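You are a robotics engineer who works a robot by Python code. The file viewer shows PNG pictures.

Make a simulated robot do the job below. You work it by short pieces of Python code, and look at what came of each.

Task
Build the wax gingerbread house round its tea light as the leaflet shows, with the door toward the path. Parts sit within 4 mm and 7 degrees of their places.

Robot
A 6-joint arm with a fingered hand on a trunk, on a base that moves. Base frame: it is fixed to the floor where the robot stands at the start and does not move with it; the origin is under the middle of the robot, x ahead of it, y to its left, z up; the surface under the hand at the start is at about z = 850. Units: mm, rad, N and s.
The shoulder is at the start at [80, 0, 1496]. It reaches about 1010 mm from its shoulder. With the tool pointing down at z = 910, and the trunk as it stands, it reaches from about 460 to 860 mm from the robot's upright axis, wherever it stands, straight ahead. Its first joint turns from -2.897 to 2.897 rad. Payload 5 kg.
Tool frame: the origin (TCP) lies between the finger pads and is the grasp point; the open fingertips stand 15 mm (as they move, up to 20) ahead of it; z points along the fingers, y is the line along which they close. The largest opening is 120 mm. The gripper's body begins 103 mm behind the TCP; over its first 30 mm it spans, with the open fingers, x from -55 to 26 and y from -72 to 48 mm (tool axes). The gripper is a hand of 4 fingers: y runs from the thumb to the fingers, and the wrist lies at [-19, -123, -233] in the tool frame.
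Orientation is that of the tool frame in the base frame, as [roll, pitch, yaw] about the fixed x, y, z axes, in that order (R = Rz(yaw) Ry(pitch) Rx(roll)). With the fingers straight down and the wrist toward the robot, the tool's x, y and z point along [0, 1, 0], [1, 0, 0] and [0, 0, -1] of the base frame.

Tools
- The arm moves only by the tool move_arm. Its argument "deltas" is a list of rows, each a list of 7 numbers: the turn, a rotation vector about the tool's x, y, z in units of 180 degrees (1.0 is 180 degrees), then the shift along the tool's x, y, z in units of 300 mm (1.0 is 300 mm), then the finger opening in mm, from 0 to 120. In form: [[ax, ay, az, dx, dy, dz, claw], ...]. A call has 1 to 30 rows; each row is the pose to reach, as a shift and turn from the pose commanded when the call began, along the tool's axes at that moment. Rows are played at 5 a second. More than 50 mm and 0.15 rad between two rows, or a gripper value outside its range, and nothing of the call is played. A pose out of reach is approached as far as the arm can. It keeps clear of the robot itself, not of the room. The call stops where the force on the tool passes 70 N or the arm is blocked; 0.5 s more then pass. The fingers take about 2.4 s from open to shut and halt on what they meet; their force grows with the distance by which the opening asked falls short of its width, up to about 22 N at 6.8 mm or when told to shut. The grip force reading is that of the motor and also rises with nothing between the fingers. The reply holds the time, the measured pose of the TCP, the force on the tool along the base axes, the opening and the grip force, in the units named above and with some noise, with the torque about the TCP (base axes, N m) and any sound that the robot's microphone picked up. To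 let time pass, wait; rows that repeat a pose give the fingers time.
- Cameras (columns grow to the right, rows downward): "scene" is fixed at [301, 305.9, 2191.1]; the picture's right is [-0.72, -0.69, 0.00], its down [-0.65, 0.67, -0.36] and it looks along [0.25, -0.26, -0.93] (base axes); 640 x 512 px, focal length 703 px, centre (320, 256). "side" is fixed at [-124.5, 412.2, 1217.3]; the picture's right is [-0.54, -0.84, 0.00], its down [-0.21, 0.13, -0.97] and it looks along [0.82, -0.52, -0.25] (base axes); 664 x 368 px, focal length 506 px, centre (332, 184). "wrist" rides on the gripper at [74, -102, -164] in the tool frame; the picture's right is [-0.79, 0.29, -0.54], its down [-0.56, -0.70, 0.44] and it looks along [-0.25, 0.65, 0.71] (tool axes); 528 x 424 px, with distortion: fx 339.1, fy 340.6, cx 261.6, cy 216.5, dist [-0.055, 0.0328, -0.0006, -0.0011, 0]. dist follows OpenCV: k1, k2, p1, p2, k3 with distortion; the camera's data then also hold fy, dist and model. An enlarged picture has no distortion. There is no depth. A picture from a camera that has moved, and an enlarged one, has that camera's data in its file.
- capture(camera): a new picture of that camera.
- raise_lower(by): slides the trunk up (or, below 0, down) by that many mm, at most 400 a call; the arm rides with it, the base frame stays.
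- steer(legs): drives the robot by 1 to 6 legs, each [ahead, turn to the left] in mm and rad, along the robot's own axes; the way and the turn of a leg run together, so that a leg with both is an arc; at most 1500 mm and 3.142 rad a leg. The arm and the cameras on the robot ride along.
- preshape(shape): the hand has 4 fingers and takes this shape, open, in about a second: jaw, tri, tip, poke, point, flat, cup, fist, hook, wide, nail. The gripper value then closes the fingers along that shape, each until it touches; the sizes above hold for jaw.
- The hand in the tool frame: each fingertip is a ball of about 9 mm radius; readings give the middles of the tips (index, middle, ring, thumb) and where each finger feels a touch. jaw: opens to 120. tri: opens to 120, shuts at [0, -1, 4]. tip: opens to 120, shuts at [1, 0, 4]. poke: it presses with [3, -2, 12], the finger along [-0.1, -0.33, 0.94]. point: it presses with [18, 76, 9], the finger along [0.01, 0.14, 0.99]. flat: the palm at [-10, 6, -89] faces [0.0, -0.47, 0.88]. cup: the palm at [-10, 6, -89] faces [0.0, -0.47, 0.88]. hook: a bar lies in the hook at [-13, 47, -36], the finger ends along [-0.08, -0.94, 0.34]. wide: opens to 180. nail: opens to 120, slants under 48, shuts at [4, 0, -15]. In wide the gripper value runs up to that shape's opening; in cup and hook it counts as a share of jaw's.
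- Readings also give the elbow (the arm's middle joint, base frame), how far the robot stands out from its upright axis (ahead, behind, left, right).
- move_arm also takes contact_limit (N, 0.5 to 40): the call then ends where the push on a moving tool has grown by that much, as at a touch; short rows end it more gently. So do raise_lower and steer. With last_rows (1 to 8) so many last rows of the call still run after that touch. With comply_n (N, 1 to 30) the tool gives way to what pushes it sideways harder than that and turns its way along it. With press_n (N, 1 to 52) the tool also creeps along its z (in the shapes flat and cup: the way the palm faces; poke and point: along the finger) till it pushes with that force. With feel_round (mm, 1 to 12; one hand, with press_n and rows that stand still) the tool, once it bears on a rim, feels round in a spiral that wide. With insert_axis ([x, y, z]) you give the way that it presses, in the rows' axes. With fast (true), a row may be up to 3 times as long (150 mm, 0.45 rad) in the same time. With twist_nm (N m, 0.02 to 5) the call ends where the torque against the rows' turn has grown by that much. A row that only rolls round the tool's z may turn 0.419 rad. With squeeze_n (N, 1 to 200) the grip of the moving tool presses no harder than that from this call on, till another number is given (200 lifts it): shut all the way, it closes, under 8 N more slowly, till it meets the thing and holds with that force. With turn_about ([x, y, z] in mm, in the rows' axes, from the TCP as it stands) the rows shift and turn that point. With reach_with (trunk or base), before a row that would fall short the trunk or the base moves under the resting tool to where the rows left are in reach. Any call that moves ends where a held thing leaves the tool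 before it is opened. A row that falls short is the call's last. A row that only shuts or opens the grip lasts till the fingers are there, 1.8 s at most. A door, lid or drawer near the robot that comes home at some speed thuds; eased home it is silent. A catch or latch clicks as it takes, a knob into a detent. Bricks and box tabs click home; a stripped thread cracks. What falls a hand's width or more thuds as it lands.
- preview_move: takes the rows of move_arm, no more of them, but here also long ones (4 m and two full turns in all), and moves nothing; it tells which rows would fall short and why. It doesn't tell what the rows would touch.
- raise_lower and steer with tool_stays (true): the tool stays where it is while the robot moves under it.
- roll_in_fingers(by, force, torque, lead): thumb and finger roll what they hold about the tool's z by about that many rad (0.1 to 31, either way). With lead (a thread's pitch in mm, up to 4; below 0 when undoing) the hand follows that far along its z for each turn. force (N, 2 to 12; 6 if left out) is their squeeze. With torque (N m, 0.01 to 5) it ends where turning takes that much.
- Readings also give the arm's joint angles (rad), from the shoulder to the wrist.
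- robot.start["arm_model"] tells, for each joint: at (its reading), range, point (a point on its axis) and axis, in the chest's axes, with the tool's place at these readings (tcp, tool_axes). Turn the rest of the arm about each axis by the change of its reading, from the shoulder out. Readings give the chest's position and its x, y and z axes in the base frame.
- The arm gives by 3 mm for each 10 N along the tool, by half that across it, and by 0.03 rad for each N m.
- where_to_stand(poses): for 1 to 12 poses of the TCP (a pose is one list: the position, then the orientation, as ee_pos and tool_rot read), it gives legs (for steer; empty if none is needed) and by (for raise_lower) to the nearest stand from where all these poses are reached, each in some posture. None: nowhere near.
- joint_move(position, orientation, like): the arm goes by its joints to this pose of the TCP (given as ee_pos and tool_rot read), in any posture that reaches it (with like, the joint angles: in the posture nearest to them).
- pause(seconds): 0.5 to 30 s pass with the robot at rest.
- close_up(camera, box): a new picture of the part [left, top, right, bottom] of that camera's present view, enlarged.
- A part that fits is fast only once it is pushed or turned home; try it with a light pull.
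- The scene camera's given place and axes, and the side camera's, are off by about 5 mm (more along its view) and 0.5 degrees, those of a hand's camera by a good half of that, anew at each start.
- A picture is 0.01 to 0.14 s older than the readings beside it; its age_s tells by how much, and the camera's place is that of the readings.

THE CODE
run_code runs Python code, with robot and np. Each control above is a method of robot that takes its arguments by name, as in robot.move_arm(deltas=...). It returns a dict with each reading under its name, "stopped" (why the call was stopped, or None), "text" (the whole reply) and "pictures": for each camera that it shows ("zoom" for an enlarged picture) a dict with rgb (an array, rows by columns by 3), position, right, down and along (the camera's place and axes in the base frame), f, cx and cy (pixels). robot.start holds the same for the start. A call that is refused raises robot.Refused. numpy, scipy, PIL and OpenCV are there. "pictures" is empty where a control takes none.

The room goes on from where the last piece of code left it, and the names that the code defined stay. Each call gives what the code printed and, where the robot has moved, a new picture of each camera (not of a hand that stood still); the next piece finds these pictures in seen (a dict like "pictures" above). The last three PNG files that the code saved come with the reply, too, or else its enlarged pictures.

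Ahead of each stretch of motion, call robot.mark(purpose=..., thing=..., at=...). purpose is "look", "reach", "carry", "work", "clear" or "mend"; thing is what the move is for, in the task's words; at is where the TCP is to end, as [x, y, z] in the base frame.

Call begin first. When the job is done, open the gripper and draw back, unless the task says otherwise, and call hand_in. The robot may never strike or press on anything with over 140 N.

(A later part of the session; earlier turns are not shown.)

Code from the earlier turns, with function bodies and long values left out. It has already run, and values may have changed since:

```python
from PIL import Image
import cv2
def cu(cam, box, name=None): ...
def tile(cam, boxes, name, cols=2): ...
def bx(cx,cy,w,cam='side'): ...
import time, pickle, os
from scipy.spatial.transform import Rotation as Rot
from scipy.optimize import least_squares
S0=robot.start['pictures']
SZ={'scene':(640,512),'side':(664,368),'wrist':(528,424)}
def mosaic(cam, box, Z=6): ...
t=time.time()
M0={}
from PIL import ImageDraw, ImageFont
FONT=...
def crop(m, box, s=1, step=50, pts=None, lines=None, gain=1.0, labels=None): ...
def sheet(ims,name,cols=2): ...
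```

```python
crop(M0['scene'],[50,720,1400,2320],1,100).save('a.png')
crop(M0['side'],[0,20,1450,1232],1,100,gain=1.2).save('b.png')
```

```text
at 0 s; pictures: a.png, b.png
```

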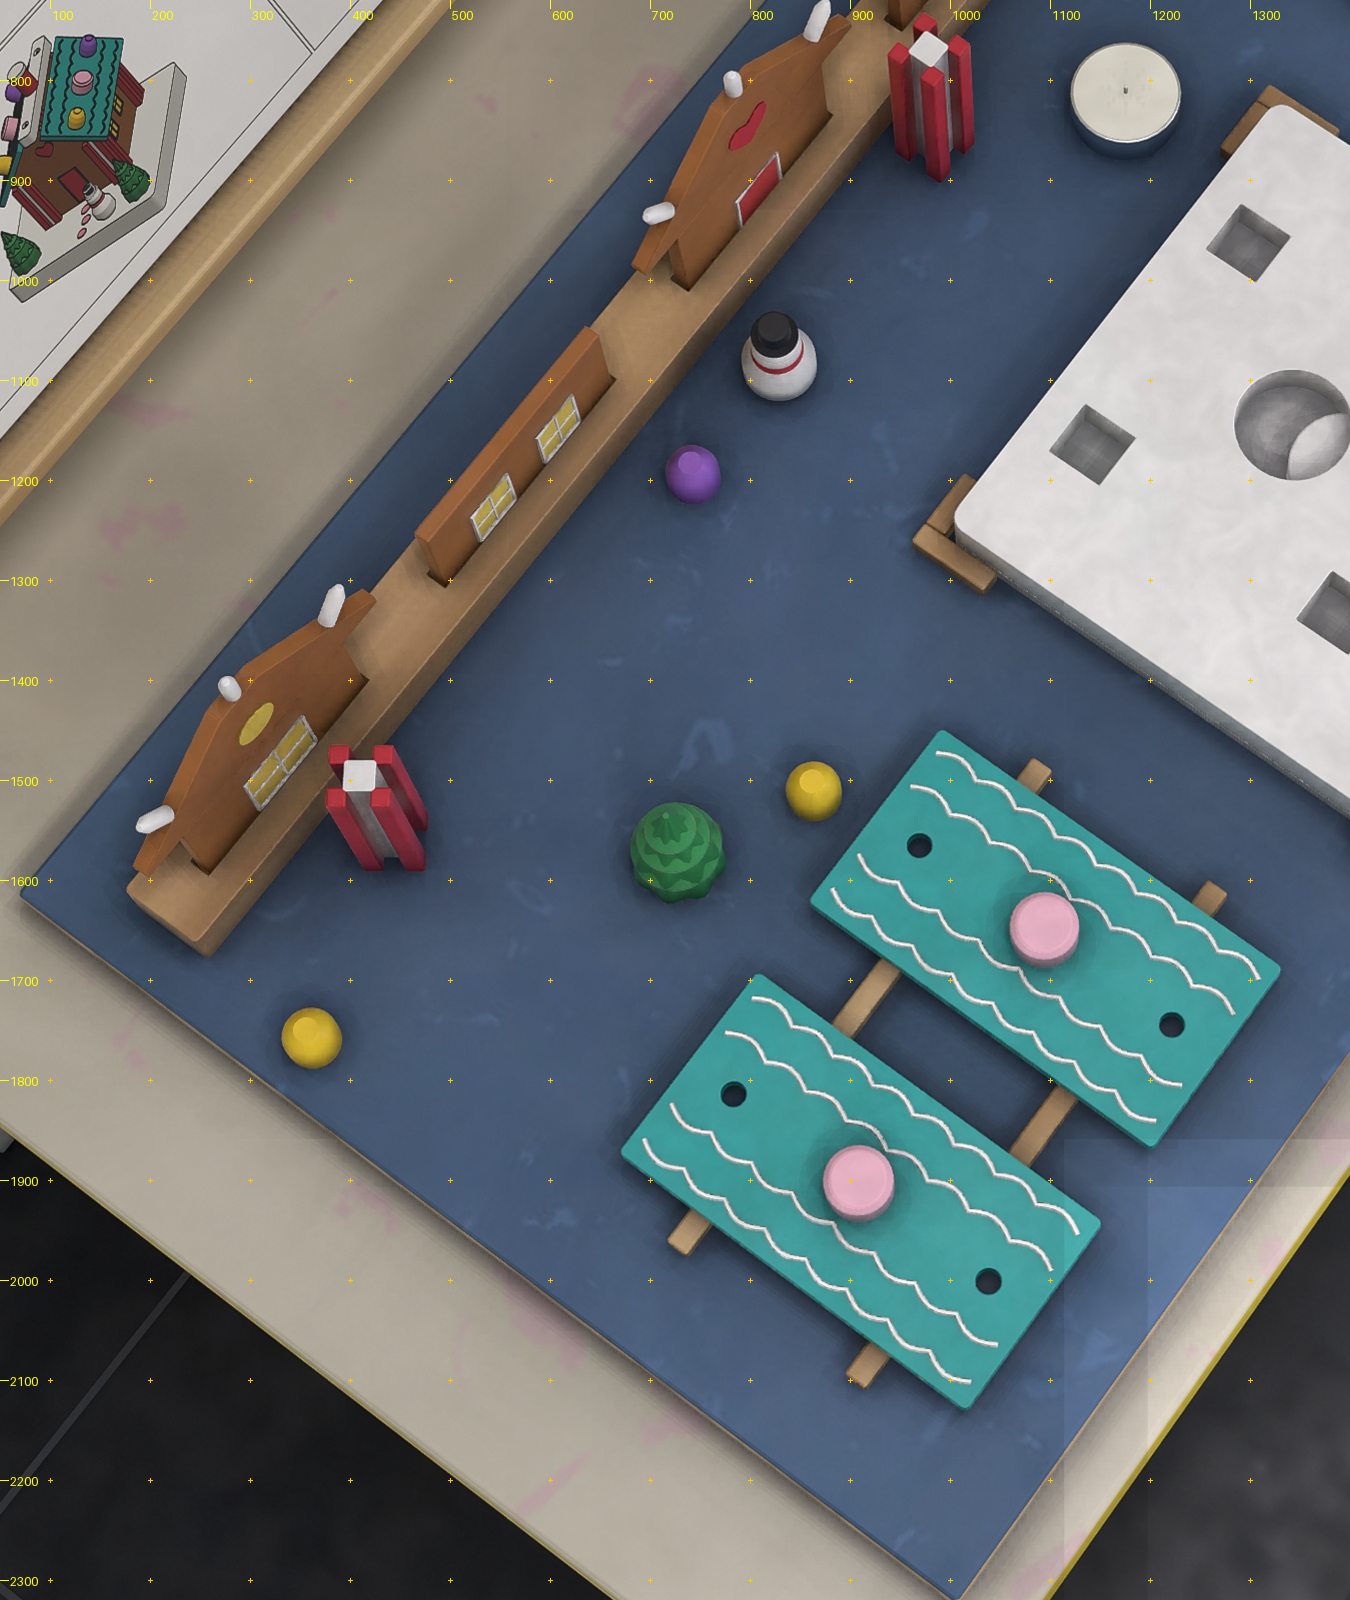

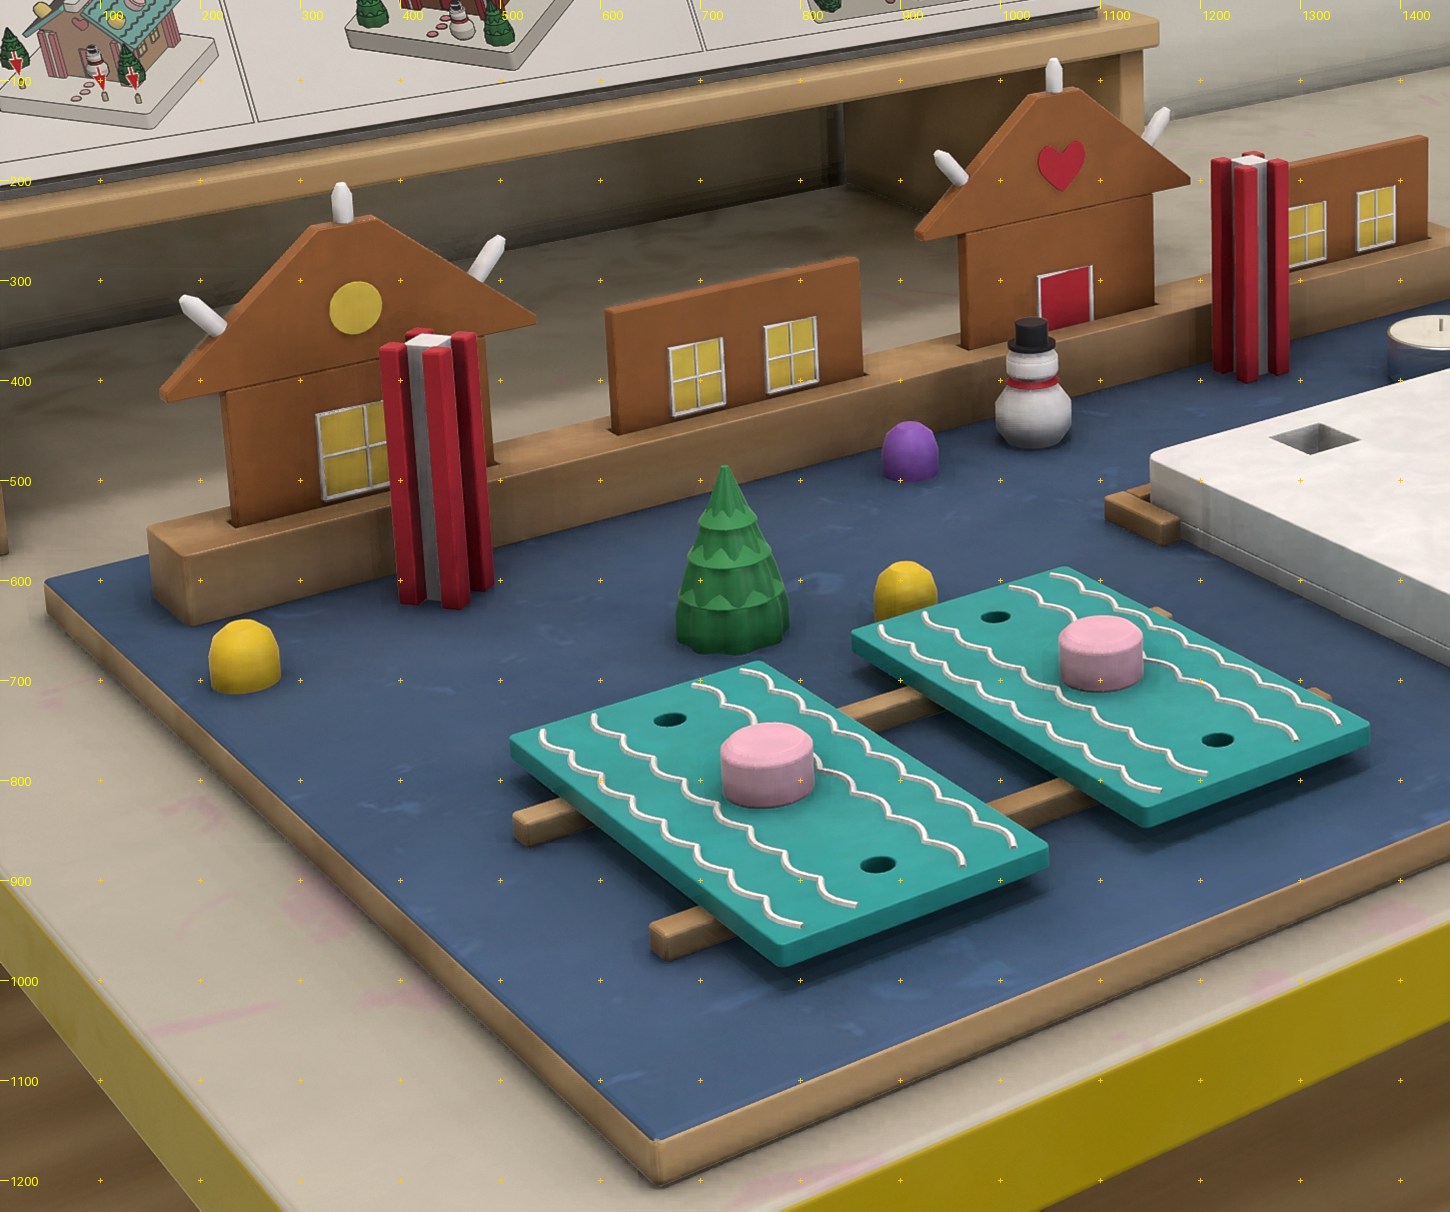

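```python
def camR(p):
    R=np.array([p['right'],p['down'],p['along']]).T
    U,_,Vt=np.linalg.svd(R); return U@Vt
OBS={}
def ob(n,sc=None,sd=None,wr=None,o1=(0,0),o2=(0,0)):
    d={}
    if sc: d['scene']=np.add(sc,o1)+0.5
    if sd: d['side']=np.add(sd,o2)+0.5
    if wr: d['wrist']=np.array(wr)+0.5
    OBS[n]=d
A,B=(950,780),(1050,300)
for h,sc,sd,wr in [('BR',[(341,145),(391,177),(355,221),(306,189)],[(476,85),(519,99),(474,112),(432,97)],[(292,412),(257,448),(188,410),(226,374)]),
 ('BL',[(186,345),(236,378),(199,424),(150,391)],[(267,143),(311,159),(264,175),(219,158)],[None]*4),
 ('FR',[(586,306),(637,338),(603,384),(551,351)],[(698,164),(747,181),(701,196),(652,179)],[(97,617),(49,666),None,(17,576)]),
 ('FL',[(432,512),(484,546),(448,594),(397,559)],[(487,232),(536,251),(485,269),(436,249)],[None]*4)]:
    for i in range(4): ob(f'pl_{h}{i}',sc[i],sd[i],wr[i],A,B)
for i,(a,b) in enumerate(zip([(559,482),(607,504),(646,540)],[(634,231),(684,246),(721,265)])): ob(f'dot{i}',a,b,None,A,B)
A,B=(700,0),(900,0)
ob('mat_BR',(667,61),(851,183),(1134,603),A,B); ob('mat_FR',(1541,589),(1642,396),(951,1364),A,B)
ob('rid_0',(564,486),(691,267),(772,476),A,B); ob('rid_1',(735,690),(815,340),(609,584),A,B)
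ob('post_A',(920,160),(1032,69),(1138,650),A,B); ob('post_B',(1343,453),(1406,160),(1013,1023),A,B); ob('post_C',(278,768),(349,179),(370,53),A,B)
ob('tea',(475,812),(541,351),(415,353),A,B); ob('chim',(1121,821),(1182,376),(532,907),A,B); ob('treeR',(1116,305),(1205,172),(1078,849),A,B)
ob('wR_win1',(358,602),(476,238),(605,264),A,B); ob('wR_win0',(300,674),(406,255),(520,208),A,B)
A,B=(50,720),(0,20)
ob('mat_BL',(20,895),(45,580),None,A,B); ob('mat_FL',(958,1598),(657,1141),None,A,B)
ob('post_D',(359,775),(429,341),None,A,B); ob('treeL',(667,816),(725,466),None,A,B)
ob('rf_R0',(919,845),(995,617),None,A,B); ob('rf_R1',(1171,1024),(1217,739),None,A,B); ob('rf_L0',(733,1094),(670,719),None,A,B); ob('rf_L1',(988,1281),(877,864),None,A,B)
ob('knobR',(1044,926),(1101,633),None,A,B); ob('knobL',(858,1180),(767,743),None,A,B)
ob('wL_win0',(493,508),(697,377),None,A,B); ob('wL_win1',(558,429),(791,355),None,A,B)
ob('gB_circ',(256,723),(355,307),None,A,B); ob('hat',(774,328),(1031,322),None,A,B)
def pr(P,C,R,m):
    q=(np.asarray(P,float)-C)@R
    return np.stack([m['f']*q[...,0]/q[...,2]+m['cx'],m['f']*q[...,1]/q[...,2]+m['cy']],-1)
def tri_rays(rays):
    A=np.zeros((3,3));b=np.zeros(3)
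    for C,d in rays:
        d=d/np.linalg.norm(d); Q=np.eye(3)-np.outer(d,d); A+=Q;b+=Q@C
    return np.linalg.solve(A,b)
cams=['scene','side','wrist']
names=list(OBS)
X0=[tri_rays([(M0[c]['position'],camR(M0[c])@np.array([(uv[0]-M0[c]['cx'])/M0[c]['f'],(uv[1]-M0[c]['cy'])/M0[c]['f'],1])) for c,uv in OBS[n].items()]) for n in names]
def unpack(x):
    CC={c:(M0[c]['position']+x[6*i:6*i+3],Rot.from_rotvec(x[6*i+3:6*i+6]/1000).as_matrix()@camR(M0[c])) for i,c in enumerate(cams)}
    return CC,x[18:].reshape(-1,3)
def res(x):
    CC,X=unpack(x); r=[]
    for n,P in zip(names,X):
        for c,uv in OBS[n].items(): r+=list((pr(P,*CC[c],M0[c])-uv)/0.8)
    for i,c in enumerate(cams):
        k=0.55 if c=='wrist' else 1
        r+=list(x[6*i:6*i+3]/(4*k))+list(x[6*i+3:6*i+6]/(6*k))
    for g in ('pl_','mat_','post_','rf_','rid_'):
        z=np.array([P[2] for n,P in zip(names,X) if n.startswith(g)]); r+=list((z-z.mean())/0.2)
    return np.array(r)
sol=least_squares(res,np.r_[np.zeros(18),np.ravel(X0)],loss='soft_l1')
CC,X=unpack(sol.x); print(sol.x[:18].reshape(3,6))
PT=dict(zip(names,X))
for n,P in PT.items(): print(n,P,[ (c,np.round(pr(P,*CC[c],M0[c])-uv,1).tolist()) for c,uv in OBS[n].items()])
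```

```text
[[-0.67  0.18  0.87  3.48  5.35 -6.97]
 [ 0.53 -0.98  0.84 -1.53  2.05 -2.88]
 [ 0.04  0.23 -0.52 -2.56  5.19  2.23]]
pl_BR0 [ 652.78 -155.1   891.21] [('scene', [0.1, -0.5]), ('side', [0.1, -0.6]), ('wrist', [-0.6, -0.1])]
pl_BR1 [ 632.7  -157.9   891.42] [('scene', [-0.2, -0.5]), ('side', [-0.1, -0.0]), ('wrist', [-0.4, 0.6])]
pl_BR2 [ 630.19 -137.76  891.4 ] [('scene', [0.6, 0.3]), ('side', [-0.5, 0.1]), ('wrist', [0.4, -0.1])]
pl_BR3 [ 650.11 -135.12  891.32] [('scene', [0.5, -0.1]), ('side', [-0.5, -0.2]), ('wrist', [-0.1, -0.0])]
pl_BL0 [641.02 -66.12 891.39] [('scene', [-1.4, 0.2]), ('side', [1.3, 0.0])]
pl_BL1 [620.89 -69.28 891.48] [('scene', [-0.5, -0.1]), ('side', [0.4, 0.6])]
pl_BL2 [618.08 -49.74 891.32] [('scene', [2.0, -0.1]), ('side', [-1.4, -0.3])]
pl_BL3 [638.17 -46.41 891.31] [('scene', [-0.3, 0.3]), ('side', [0.3, -0.5])]
pl_FR0 [ 554.33 -168.45  891.27] [('scene', [0.4, -0.8]), ('side', [-0.3, -0.3]), ('wrist', [-0.4, -0.0])]
pl_FR1 [ 534.44 -171.12  891.42] [('scene', [-0.2, 0.1]), ('side', [-0.3, -0.1]), ('wrist', [0.1, 0.5])]
pl_FR2 [ 531.9  -151.16  891.4 ] [('scene', [-0.4, 0.0]), ('side', [0.3, 0.1])]
pl_FR3 [ 551.96 -148.34  891.25] [('scene', [0.4, -0.2]), ('side', [-0.3, -0.6]), ('wrist', [-0.2, 0.0])]
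pl_FL0 [542.59 -79.49 891.43] [('scene', [0.2, -0.2]), ('side', [-0.2, 0.4])]
pl_FL1 [522.62 -82.39 891.52] [('scene', [-0.3, -0.2]), ('side', [0.2, 0.9])]
pl_FL2 [519.98 -62.36 891.46] [('scene', [0.2, -0.3]), ('side', [-0.2, 0.5])]
pl_FL3 [539.99 -59.66 891.39] [('scene', [-0.1, -0.0]), ('side', [0.0, 0.1])]
dot0 [ 519.46 -115.49  891.95] [('scene', [-0.1, 0.0]), ('side', [0.1, -0.0])]
dot1 [ 503.12 -120.69  891.7 ] [('scene', [-0.1, 0.0]), ('side', [0.1, -0.0])]
dot2 [ 485.79 -119.94  892.01] [('scene', [-0.5, 0.1]), ('side', [0.4, -0.1])]
mat_BR [ 876.27 -439.82  868.95] [('scene', [-0.2, -0.4]), ('side', [0.3, 0.4]), ('wrist', [-0.6, 0.2])]
mat_FR [ 503.89 -489.81  868.83] [('scene', [0.0, -0.5]), ('side', [0.2, -0.5]), ('wrist', [-0.7, -0.0])]
rid_0 [ 777.07 -276.02  881.43] [('scene', [-0.2, 0.4]), ('side', [0.2, -0.2]), ('wrist', [0.3, -0.1])]
rid_1 [ 679.43 -257.99  881.47] [('scene', [-0.0, 0.5]), ('side', [0.0, 0.1]), ('wrist', [0.5, -0.1])]
post_A [ 751.4  -426.31  946.76] [('scene', [0.1, 0.2]), ('side', [0.5, 0.3]), ('wrist', [0.3, -1.6])]
post_B [ 572.07 -437.44  946.85] [('scene', [0.2, -0.1]), ('side', [-0.3, 0.4]), ('wrist', [0.0, 0.1])]
post_C [ 749.58 -105.76  946.83] [('scene', [0.1, 0.3]), ('side', [0.1, 1.1]), ('wrist', [0.6, -0.6])]
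tea [ 711.27 -160.55  885.62] [('scene', [0.4, 0.3]), ('side', [-0.3, 0.2]), ('wrist', [0.5, -0.3])]
chim [ 546.99 -304.63  897.22] [('scene', [0.6, 0.8]), ('side', [-0.2, 0.2]), ('wrist', [0.6, -0.5])]
treeR [ 672.97 -444.97  918.96] [('scene', [-0.6, 0.2]), ('side', [0.7, -0.0]), ('wrist', [0.2, -0.1])]
wR_win1 [ 788.99 -183.81  904.73] [('scene', [-0.1, 0.2]), ('side', [-0.4, -0.9]), ('wrist', [-0.1, 1.1])]
wR_win0 [ 784.37 -150.33  904.54] [('scene', [-0.4, -0.1]), ('side', [-0.1, -1.0]), ('wrist', [-0.4, 1.5])]
mat_BL [778.75 286.75 868.98] [('scene', [-0.1, -0.2]), ('side', [0.1, 0.6])]
mat_FL [407.27 236.67 868.79] [('scene', [-1.2, 1.2]), ('side', [0.7, -0.4])]
post_D [703.72 191.01 946.73] [('scene', [0.7, -0.2]), ('side', [-0.7, -0.3])]
treeL [633.42 131.62 919.55] [('scene', [-0.3, 0.1]), ('side', [0.3, -0.0])]
rf_R0 [577.75  77.62 882.61] [('scene', [-0.1, 0.2]), ('side', [0.1, -0.4])]
rf_R1 [479.59  64.49 882.7 ] [('scene', [-0.1, -0.0]), ('side', [0.0, 0.1])]
rf_L0 [563.75 175.41 882.7 ] [('scene', [0.2, -0.1]), ('side', [-0.2, 0.1])]
rf_L1 [465.47 162.43 882.71] [('scene', [-0.3, 0.0]), ('side', [0.2, 0.1])]
knobR [528.23  71.17 894.68] [('scene', [0.6, -0.2]), ('side', [-0.5, 0.1])]
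knobL [514.4  168.86 894.55] [('scene', [0.4, -0.2]), ('side', [-0.3, 0.0])]
wL_win0 [751.87  95.73 904.24] [('scene', [0.3, -0.1]), ('side', [-0.3, 0.0])]
wL_win1 [756.39  62.22 904.21] [('scene', [0.0, -0.0]), ('side', [-0.0, 0.0])]
gB_circ [738.02 201.99 949.33] [('scene', [-0.2, 0.1]), ('side', [0.2, -0.0])]
hat [728.43 -10.06 910.48] [('scene', [-0.1, 0.0]), ('side', [0.1, -0.0])]
at 0 s; pictures: none, as the robot has not moved
```

```python
def setcal(m,CR):
    m['C'],m['R']=CR; return m
for c in cams: setcal(M0[c],CC[c])
def P2(m,P): return pr(P,m['C'],m['R'],m)
def ray(m,uv):
    d=m['R']@np.array([(uv[0]-m['cx'])/m['f'],(uv[1]-m['cy'])/m['f'],1.]); return m['C'],d/np.linalg.norm(d)
def onz(m,uv,z):
    C,d=ray(m,uv); return C+d*(z-C[2])/d[2]
def rz(a): return Rot.from_euler('z',a,degrees=True).as_matrix()
def plane(m,O,eu,ev,w,h,s=10,grid=5,gain=1.,label=None):
    # u right, v up, in mm about O
    W,H=int(w*s),int(h*s)
    uu,vv=np.meshgrid((np.arange(W)+.5)/s-w/2,h/2-(np.arange(H)+.5)/s)
    P=np.asarray(O,float)+uu[...,None]*np.asarray(eu)+vv[...,None]*np.asarray(ev)
    q=(P2(m,P)-0.5).astype(np.float32)
    a=cv2.remap(m['rgb'],q[...,0],q[...,1],cv2.INTER_CUBIC)
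    im=Image.fromarray(np.clip(a*float(gain),0,255).astype(np.uint8)); d=ImageDraw.Draw(im)
    if grid:
        for i in range(-int(w/2//grid),int(w/2//grid)+1):
            x=(i*grid+w/2)*s-.5
            if i%2==0: d.text((x-6,1),str(i*grid),fill=(255,255,0),font=FONT)
            for j in range(-int(h/2//grid),int(h/2//grid)+1):
                y=(h/2-j*grid)*s-.5; k=6 if i==0 and j==0 else 2
                d.line([(x-k,y),(x+k,y)],fill=(0,255,0)); d.line([(x,y-k),(x,y+k)],fill=(0,255,0))
                if i==0 and j%2==0: d.text((1,y-6),str(j*grid),fill=(255,255,0),font=FONT)
    if label: d.text((5,H-15),label,fill=(255,255,255),font=FONT)
    return im
def top(m,O,yaw,w,h=None,**k):
    R=rz(yaw); return plane(m,O,-R[:,1],R[:,0],w,h or w,**k)
HO={h:np.mean([PT[f'pl_{h}{i}'] for i in range(4)],0) for h in ('BR','BL','FR','FL')}
PC=np.mean(list(HO.values()),0); ex=(HO['BR']+HO['BL']-HO['FR']-HO['FL'])/2; ey=(HO['BL']+HO['FL']-HO['FR']-HO['BR'])/2
print(HO,PC,np.linalg.norm(ex),np.linalg.norm(ey),np.degrees(np.arctan2(ex[1],ex[0])),np.degrees(np.arctan2(-ey[0],ey[1])))
YAW=7.6
ims=[top(M0['scene'],PT['post_'+k],YAW,36,label=k) for k in 'ABCD']+[top(M0['scene'],HO[h],YAW,36,label=h) for h in HO]+[top(M0['wrist'],PT['post_'+k],YAW,36,label=k,gain=1.3) for k in 'ABC']+[top(M0['wrist'],HO['BR'],YAW,36)]
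sheet(ims,'a.png',4)
```

```text
{'BR': array([ 641.45, -146.47,  891.33]), 'BL': array([629.54, -57.89, 891.38]), 'FR': array([ 543.16, -159.77,  891.34]), 'FL': array([531.29, -70.98, 891.45])} [ 586.36 -108.78  891.37] 99.14988554494148 89.47997226639332 7.646859361246516 7.631919235501788
at 0 s; pictures: a.png
```

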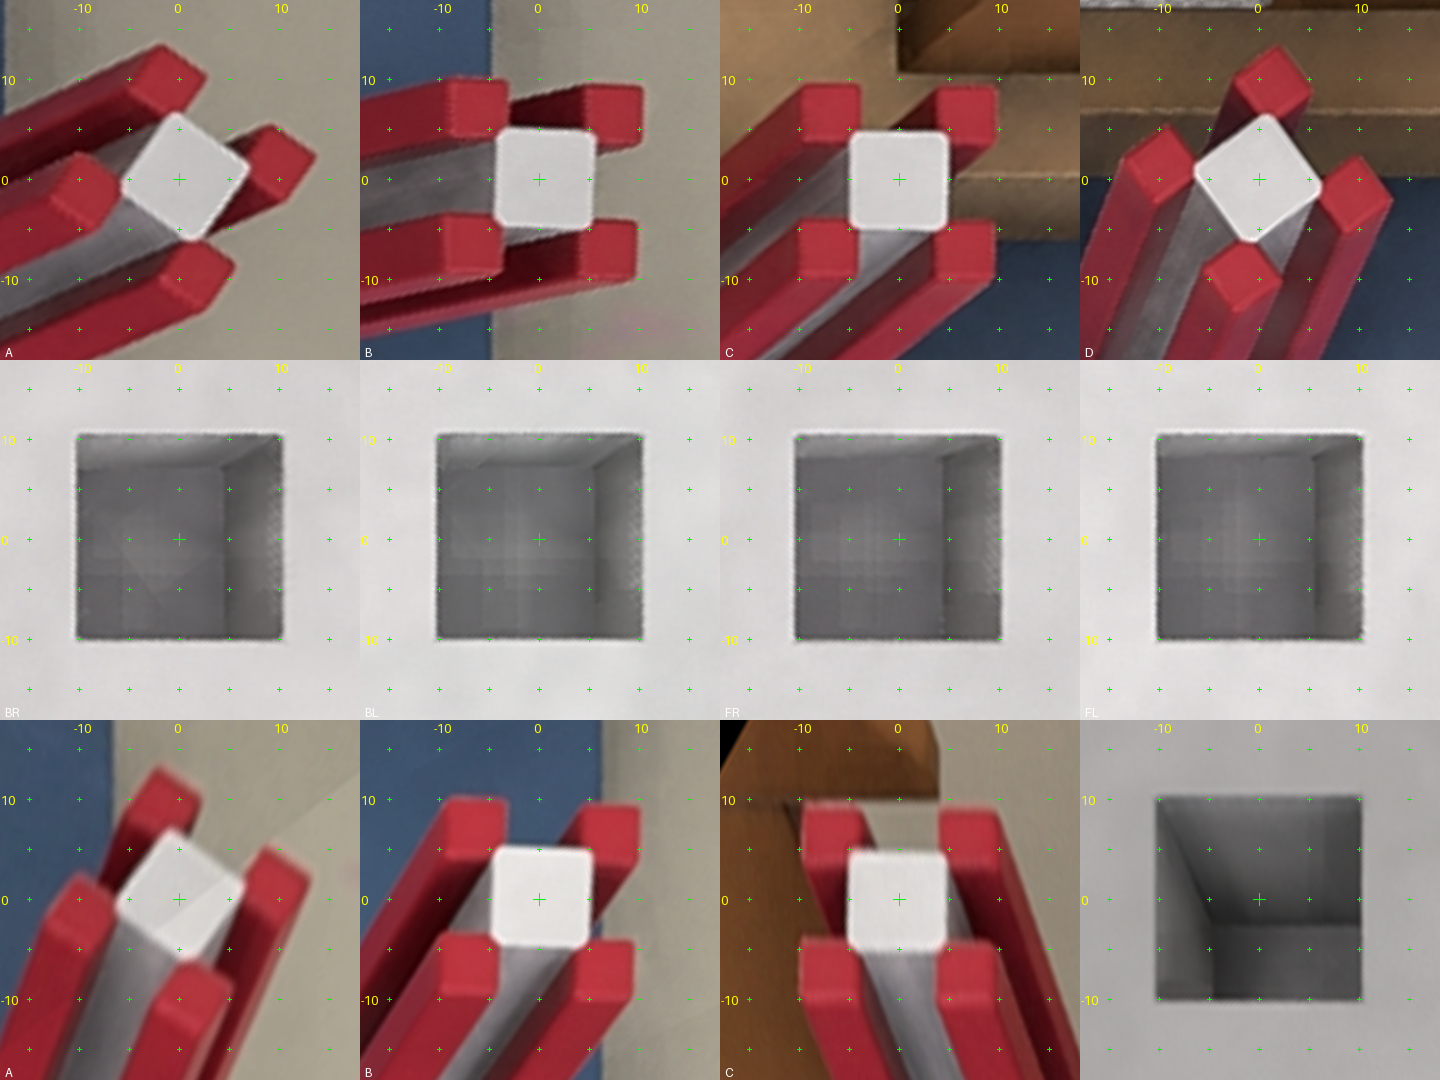

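```python
YAW=7.64; RP=rz(YAW); EX,EY,EZ=RP[:,0],RP[:,1],RP[:,2]
def toP(P): return (np.asarray(P)-PC)@RP
def frP(p): return PC+RP@np.asarray(p,float)
for n in PT:
    if not n.startswith('pl_'): print(n,toP(PT[n]))
xf=toP(PT['gB_circ'])[0]+0.4
ims=[plane(M0['side'],frP([xf,y,35]),-EY,EZ,140,130,s=5,gain=1.3) for y in (287.5,165,45,-76)]
sheet(ims,'a.png',2)
tile('side',[bx(560,70,230),bx(530,95,110)],'b.png',1)
```

```text
dot0 [-67.2    2.24   0.57]
dot1 [-84.09  -0.74   0.33]
dot2 [-101.16    2.31    0.64]
mat_BR [ 243.33 -366.65  -22.42]
mat_FR [-132.4  -366.69  -22.55]
rid_0 [ 166.78 -191.11   -9.94]
rid_1 [  72.4  -160.27   -9.9 ]
post_A [ 121.36 -336.65   55.38]
post_B [ -57.86 -323.85   55.48]
post_C [162.18 -18.71  55.45]
tea [116.92 -67.92  -5.75]
chim [ -65.06 -188.88    5.84]
treeR [  41.14 -344.72   27.59]
wR_win1 [ 190.86 -101.3    13.35]
wR_win0 [190.73 -67.51  13.17]
mat_BL [243.27 366.44 -22.39]
mat_FL [-131.57  366.19  -22.58]
post_D [156.17 281.53  55.36]
treeL [ 78.6  232.    28.18]
rf_R0 [ 16.25 185.88  -8.76]
rf_R1 [-82.79 185.92  -8.67]
rf_L0 [ 15.37 284.67  -8.68]
rf_L1 [-83.76 284.87  -8.66]
knobR [-33.69 186.08   3.3 ]
knobL [-34.41 284.74   3.18]
wL_win0 [191.23 180.69  12.87]
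wL_win1 [191.26 146.87  12.84]
gB_circ [191.63 287.84  57.95]
hat [153.94  78.95  19.11]
Traceback (most recent call last):
  File "code12", line 10, in <module>
    tile('side',[bx(560,70,230),bx(530,95,110)],'b.png',1)
    ~~~~^^^^^^^^^^^^^^^^^^^^^^^^^^^^^^^^^^^^^^^^^^^^^^^^^^
  File "code2", line 3, in tile
    ims=[cu(cam,b)['rgb'] for b in boxes]
         ~~^^^^^^^
  File "code1", line 7, in cu
    r = robot.close_up(camera=cam, box=box)
Refused: 675.0 is not a number from 0 to 664
at 0 s; pictures: a.png
```

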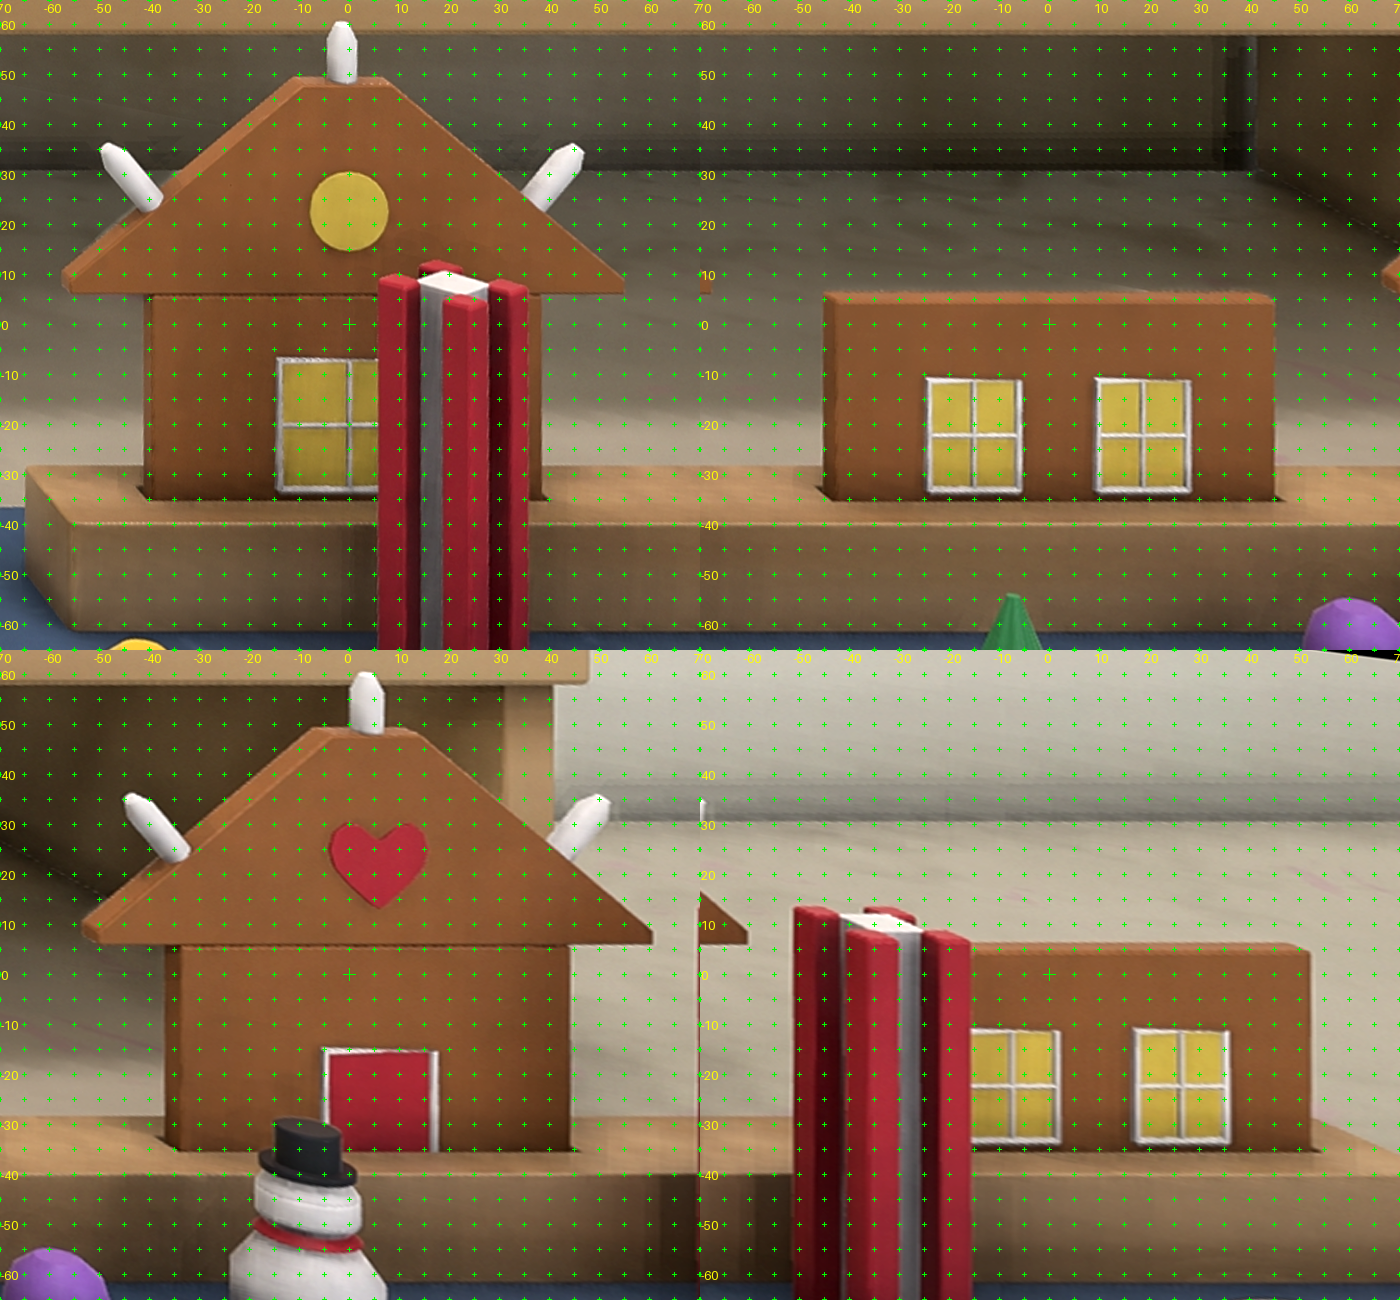

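```python
tile('side',[bx(545,70,230),bx(540,95,120)],'b.png',1)
tile('scene',[bx(560,135,160,'scene'),bx(540,135,106,'scene')],'a.png',2)
for k in ['ee_pos','tool_rot','fingertips','joint angles','chest position','chest axes']: print(k,robot.start[k])
```

```text
ee_pos [444.7, -397.2, 1105.0]
tool_rot [3.141, 0.001, 1.573]
fingertips [[7.6, 68.1, 4.1], [-14.1, 69.1, 4.6], [-36.3, 68.7, 0.7], [0.2, -69.0, 1.4]]
joint angles [1.045, 0.422, 0.0, 1.878, 0.579, -1.883, -0.745]
chest position [-0.9, -0.1, 1495.8]
chest axes [[1.0, 0.0, -0.0001], [0.0, 1.0, 0.0001], [0.0001, -0.0001, 1.0]]
at 0 s; pictures: b.png, a.png
```

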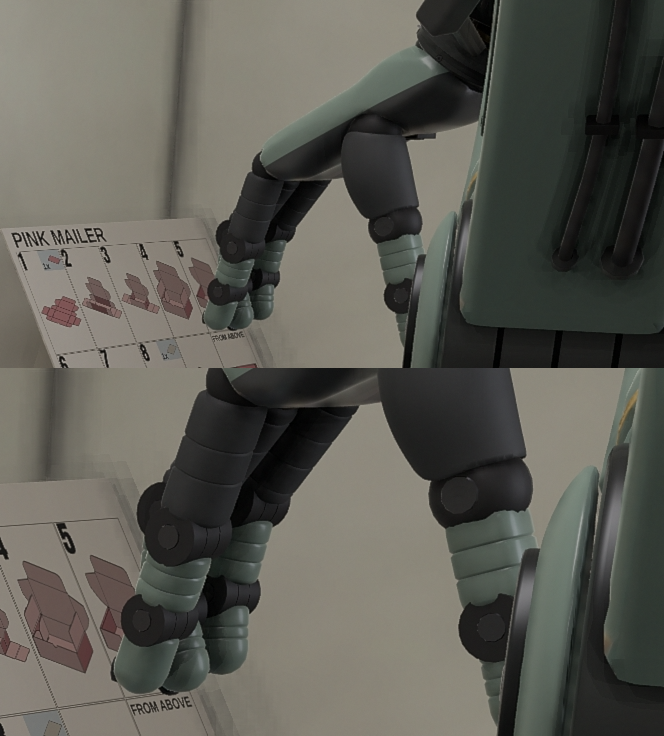

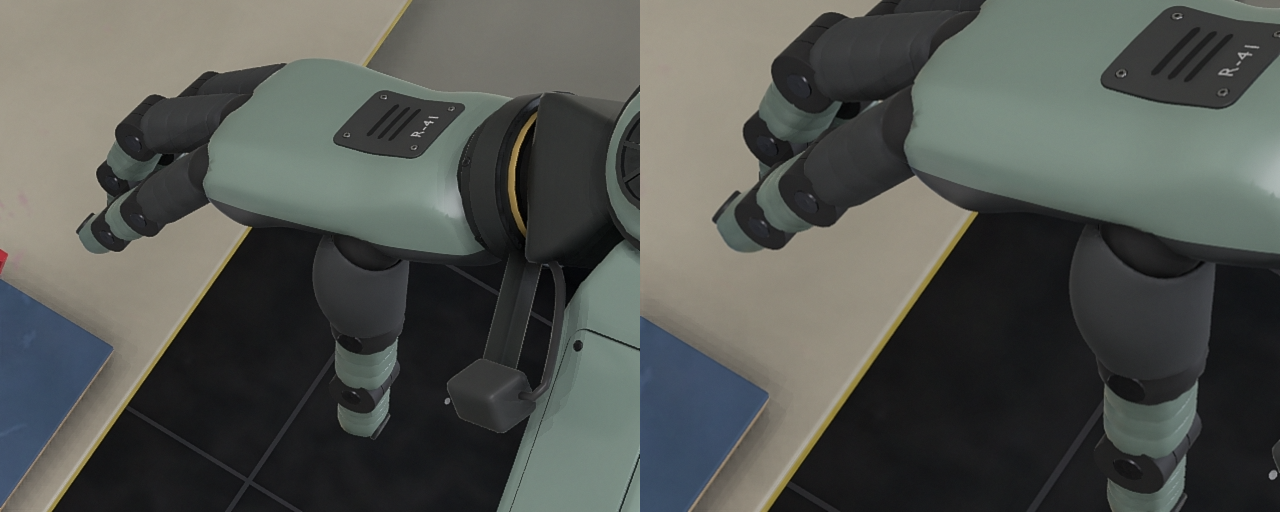

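```python
AM=robot.start['arm_model']
Q0=np.array(AM['at']); QR=np.array(AM['range']); AX=np.array(AM['axis']); AP=np.array(AM['point'])
RT0=np.array(AM['tool_axes']).T; U,_,Vt=np.linalg.svd(RT0); RT0=U@Vt; PT0=np.array(AM['tcp'])
JI=[0,1,3,4,5,6]
def fk(q,full=False):
    R=np.eye(3);t=np.zeros(3); pts=[];axs=[]
    for i in JI:
        a=AX[i]/np.linalg.norm(AX[i]); pts.append(R@AP[i]+t); axs.append(R@a)
        Ri=Rot.from_rotvec(a*(q[i]-Q0[i])).as_matrix(); ti=AP[i]-Ri@AP[i]
        t=R@ti+t; R=R@Ri
    if full: return R@PT0+t,R@RT0,np.array(pts),np.array(axs)
    return R@PT0+t,R@RT0
def ik(p,R,q,chest=(0,0,1496.),it=60):
    q=np.array(q,float); p=np.asarray(p,float)-np.asarray(chest)
    for _ in range(it):
        pp,RR,pts,axs=fk(q,True)
        e=np.r_[p-pp,200*Rot.from_matrix(R@RR.T).as_rotvec()]
        if np.linalg.norm(e)<0.02: break
        J=np.vstack([np.cross(axs,pp-pts).T,200*axs.T])
        dq=np.linalg.solve(J.T@J+25*np.eye(6),J.T@e); m=np.abs(dq).max()
        if m>0.3: dq*=0.3/m
        q[JI]=np.clip(q[JI]+dq,QR[JI,0],QR[JI,1])
    return q,np.linalg.norm(e)
RD=np.array([[0,1,0],[1,0,0],[0,0,-1.]]).T
def Rtool(psi,tiltx=0,tilty=0):
    # psi: heading of the tool's y; then tilts about the tool's own x and y
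    return rz(psi)@RD@Rot.from_euler('xy',[tiltx,tilty],degrees=True).as_matrix()
def margin(q): return np.min(np.minimum(q[JI]-QR[JI,0],QR[JI,1]-q[JI]))
def follow(p0,R0,p1,R1,q,chest=(0,0,1496.),n=12):
    rv=Rot.from_matrix(R1@R0.T).as_rotvec(); worst=0;mm=9
    for s in np.linspace(0,1,n+1)[1:]:
        q,e=ik(p0+(np.asarray(p1)-p0)*s,Rot.from_rotvec(rv*s).as_matrix()@R0,q,chest); worst=max(worst,e); mm=min(mm,margin(q))
    return q,worst,mm
pS=np.array(robot.start['ee_pos'])
for hz in (1496,1396,1296):
  print('chest',hz)
  for n,P in [('house',PC+[0,0,50]),('house+80',PC+[0,0,130]),('tea',PT['tea']),('A',PT['post_A']),('B',PT['post_B']),('D',PT['post_D']),('wR',frP([195,-84,30])),('gB',frP([195,288,60])),('rfL',PT['knobL'])]:
    s=''
    q1,_,_=follow(pS,RD,P,RD,Q0,(0,0,hz))
    for psi in (-112,-82,-52,-22,8,38,68,98,128):
        q,e,mm=follow(P,RD,P,Rtool(psi),q1,(0,0,hz),8)
        s+=f' {psi}:'+(f'{margin(q):.2f}/{q[5]:.1f}' if e<1 else '--------')
    print(f'{n:9s}',s)
```

```text
chest 1496
house      -112:0.01/-2.0 -82:0.26/-1.7 -52:0.54/-1.5 -22:0.69/-1.3 8:0.66/-1.3 38:0.45/-1.6 68:0.21/-1.8 98:0.02/-2.0 128:--------
house+80   -112:-------- -82:0.09/-1.9 -52:0.34/-1.7 -22:0.48/-1.5 8:0.44/-1.6 38:0.27/-1.7 68:0.05/-2.0 98:-------- 128:--------
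tea        -112:-------- -82:0.62/-1.4 -52:0.84/-1.2 -22:1.00/-1.0 8:0.95/-1.1 38:0.79/-1.2 68:-------- 98:-------- 128:--------
A          -112:-------- -82:-------- -52:-------- -22:-------- 8:-------- 38:-------- 68:-------- 98:-------- 128:--------
B          -112:0.46/-1.5 -82:0.68/-1.3 -52:0.83/-1.2 -22:0.81/-1.2 8:0.65/-1.4 38:0.53/-1.5 68:-------- 98:-------- 128:--------
D          -112:-------- -82:0.32/-1.7 -52:0.45/-1.6 -22:0.68/-1.3 8:0.83/-1.2 38:0.79/-1.2 68:0.63/-1.4 98:0.50/-1.5 128:--------
wR         -112:-------- -82:-------- -52:0.82/-1.1 -22:0.95/-1.0 8:0.82/-1.0 38:-------- 68:-------- 98:-------- 128:--------
gB         -112:-------- -82:-------- -52:0.54/-1.5 -22:0.73/-1.3 8:0.88/-1.1 38:0.85/-1.2 68:0.72/-1.3 98:-------- 128:--------
rfL        -112:-------- -82:0.03/-2.0 -52:0.29/-1.7 -22:0.60/-1.4 8:0.67/-1.2 38:0.71/-1.2 68:0.55/-1.5 98:0.28/-1.7 128:0.06/-1.9
chest 1396
house      -112:-------- -82:0.05/-2.0 -52:0.28/-1.7 -22:0.42/-1.6 8:0.39/-1.6 38:0.22/-1.8 68:0.01/-2.0 98:-------- 128:--------
house+80   -112:-------- -82:-------- -52:0.08/-1.9 -22:0.19/-1.8 8:0.17/-1.8 38:0.05/-2.0 68:-------- 98:-------- 128:--------
tea        -112:0.20/-1.8 -82:0.37/-1.6 -52:0.59/-1.4 -22:0.72/-1.3 8:0.69/-1.3 38:0.53/-1.5 68:0.38/-1.6 98:-------- 128:--------
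A          -112:-------- -82:0.55/-1.2 -52:0.86/-1.1 -22:0.82/-1.1 8:-------- 38:-------- 68:-------- 98:-------- 128:--------
B          -112:0.24/-1.8 -82:0.44/-1.6 -52:0.57/-1.4 -22:0.56/-1.5 8:0.43/-1.6 38:0.27/-1.7 68:-------- 98:-------- 128:--------
D          -112:-------- -82:0.06/-1.9 -52:0.24/-1.8 -22:0.44/-1.6 8:0.56/-1.4 38:0.54/-1.5 68:0.41/-1.6 98:0.25/-1.8 128:--------
wR         -112:-------- -82:0.48/-1.5 -52:0.65/-1.4 -22:0.77/-1.2 8:0.76/-1.3 38:0.66/-1.3 68:-------- 98:-------- 128:--------
gB         -112:-------- -82:0.19/-1.8 -52:0.31/-1.7 -22:0.50/-1.5 8:0.62/-1.4 38:0.60/-1.4 68:0.48/-1.5 98:0.38/-1.6 128:--------
rfL        -112:-------- -82:-------- -52:0.07/-1.9 -22:0.34/-1.7 8:0.44/-1.5 38:0.48/-1.5 68:0.30/-1.7 98:0.06/-1.9 128:--------
chest 1296
house      -112:-------- -82:-------- -52:0.03/-2.0 -22:0.13/-1.9 8:0.12/-1.9 38:0.01/-2.0 68:-------- 98:-------- 128:--------
house+80   -112:-------- -82:-------- -52:-------- -22:-------- 8:-------- 38:-------- 68:-------- 98:-------- 128:--------
tea        -112:-------- -82:0.17/-1.8 -52:0.36/-1.6 -22:0.47/-1.5 8:0.45/-1.6 38:0.32/-1.7 68:0.16/-1.8 98:0.12/-1.9 128:--------
A          -112:-------- -82:0.53/-1.5 -52:0.63/-1.4 -22:0.67/-1.3 8:0.65/-1.3 38:-------- 68:-------- 98:-------- 128:--------
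B          -112:0.07/-1.9 -82:0.23/-1.8 -52:0.33/-1.7 -22:0.33/-1.7 8:0.23/-1.8 38:0.09/-1.9 68:0.00/-2.0 98:-------- 128:--------
D          -112:-------- -82:-------- -52:0.06/-1.9 -22:0.23/-1.8 8:0.32/-1.7 38:0.31/-1.7 68:0.21/-1.8 98:0.07/-1.9 128:--------
wR         -112:-------- -82:0.28/-1.7 -52:0.43/-1.6 -22:0.53/-1.5 8:0.53/-1.5 38:0.44/-1.6 68:-------- 98:-------- 128:--------
gB         -112:-------- -82:-------- -52:0.13/-1.9 -22:0.29/-1.7 8:0.39/-1.6 38:0.38/-1.6 68:0.29/-1.7 98:0.18/-1.8 128:--------
rfL        -112:-------- -82:-------- -52:-------- -22:0.08/-1.9 8:0.22/-1.8 38:0.20/-1.8 68:0.06/-1.9 98:-------- 128:--------
at 0 s; pictures: none, as the robot has not moved
```

```python
ims=[top(M0['scene'],PC,YAW,50,s=8,label='recess z0'),top(M0['scene'],PC-[0,0,10],YAW,50,s=8,label='recess z-10'),top(M0['scene'],PT['tea'],YAW,50,s=8,label='tea'),top(M0['wrist'],PC,YAW,50,s=8,label='recess wrist')]
def elev(m,O,w,h,**k):
    d=np.asarray(O)-m['C']; d[2]=0; d/=np.linalg.norm(d)
    return plane(m,O,np.cross(d,[0,0,1]),EZ,w,h,**k)
ZM=868.9
def at(n,z): return np.r_[PT[n][:2],z]
ims+=[elev(M0['side'],at('tea',ZM+15),50,50,s=8,gain=1.3),elev(M0['side'],at('chim',ZM+15),50,50,s=8,gain=1.3),elev(M0['side'],at('hat',ZM+20),50,50,s=8,gain=1.3),elev(M0['side'],at('treeL',ZM+25),50,60,s=8,gain=1.3)]
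G={}
for n,a,b in [('yL',(358,1752),(245,647)),('yM',(863,1505),(906,587)),('pM',(740,1185),(910,446))]:
    G[n]=tri_rays([ray(M0['scene'],a),ray(M0['side'],b)]); print(n,G[n],toP(G[n]))
G['pR']=tri_rays([ray(M0['scene'],(1557,905)),ray(M0['wrist'],(374,666))]); print(G['pR'],toP(G['pR']))
ims+=[elev(M0['side'],np.r_[G[n][:2],ZM+10],33,33,s=12,gain=1.3) for n in ('yL','pM')]+[elev(M0['side'],at('knobL',892),33,33,s=12,gain=1.3),elev(M0['side'],PC,50,33,s=8)]
sheet(ims,'a.png',4)
top(M0['scene'],frP([30,0,0]),YAW,260,380,s=3.5,grid=10).save('b.png')
```

```text
yL [674.07 253.71 885.47] [135.13 347.6   -5.91]
yM [615.7   87.13 886.06] [ 55.13 190.27  -5.32]
pM [722.4   37.2  885.67] [154.24 126.6   -5.7 ]
[ 594.19 -224.54  885.38] [  -7.63 -115.78   -6.  ]
at 0 s; pictures: a.png, b.png
```

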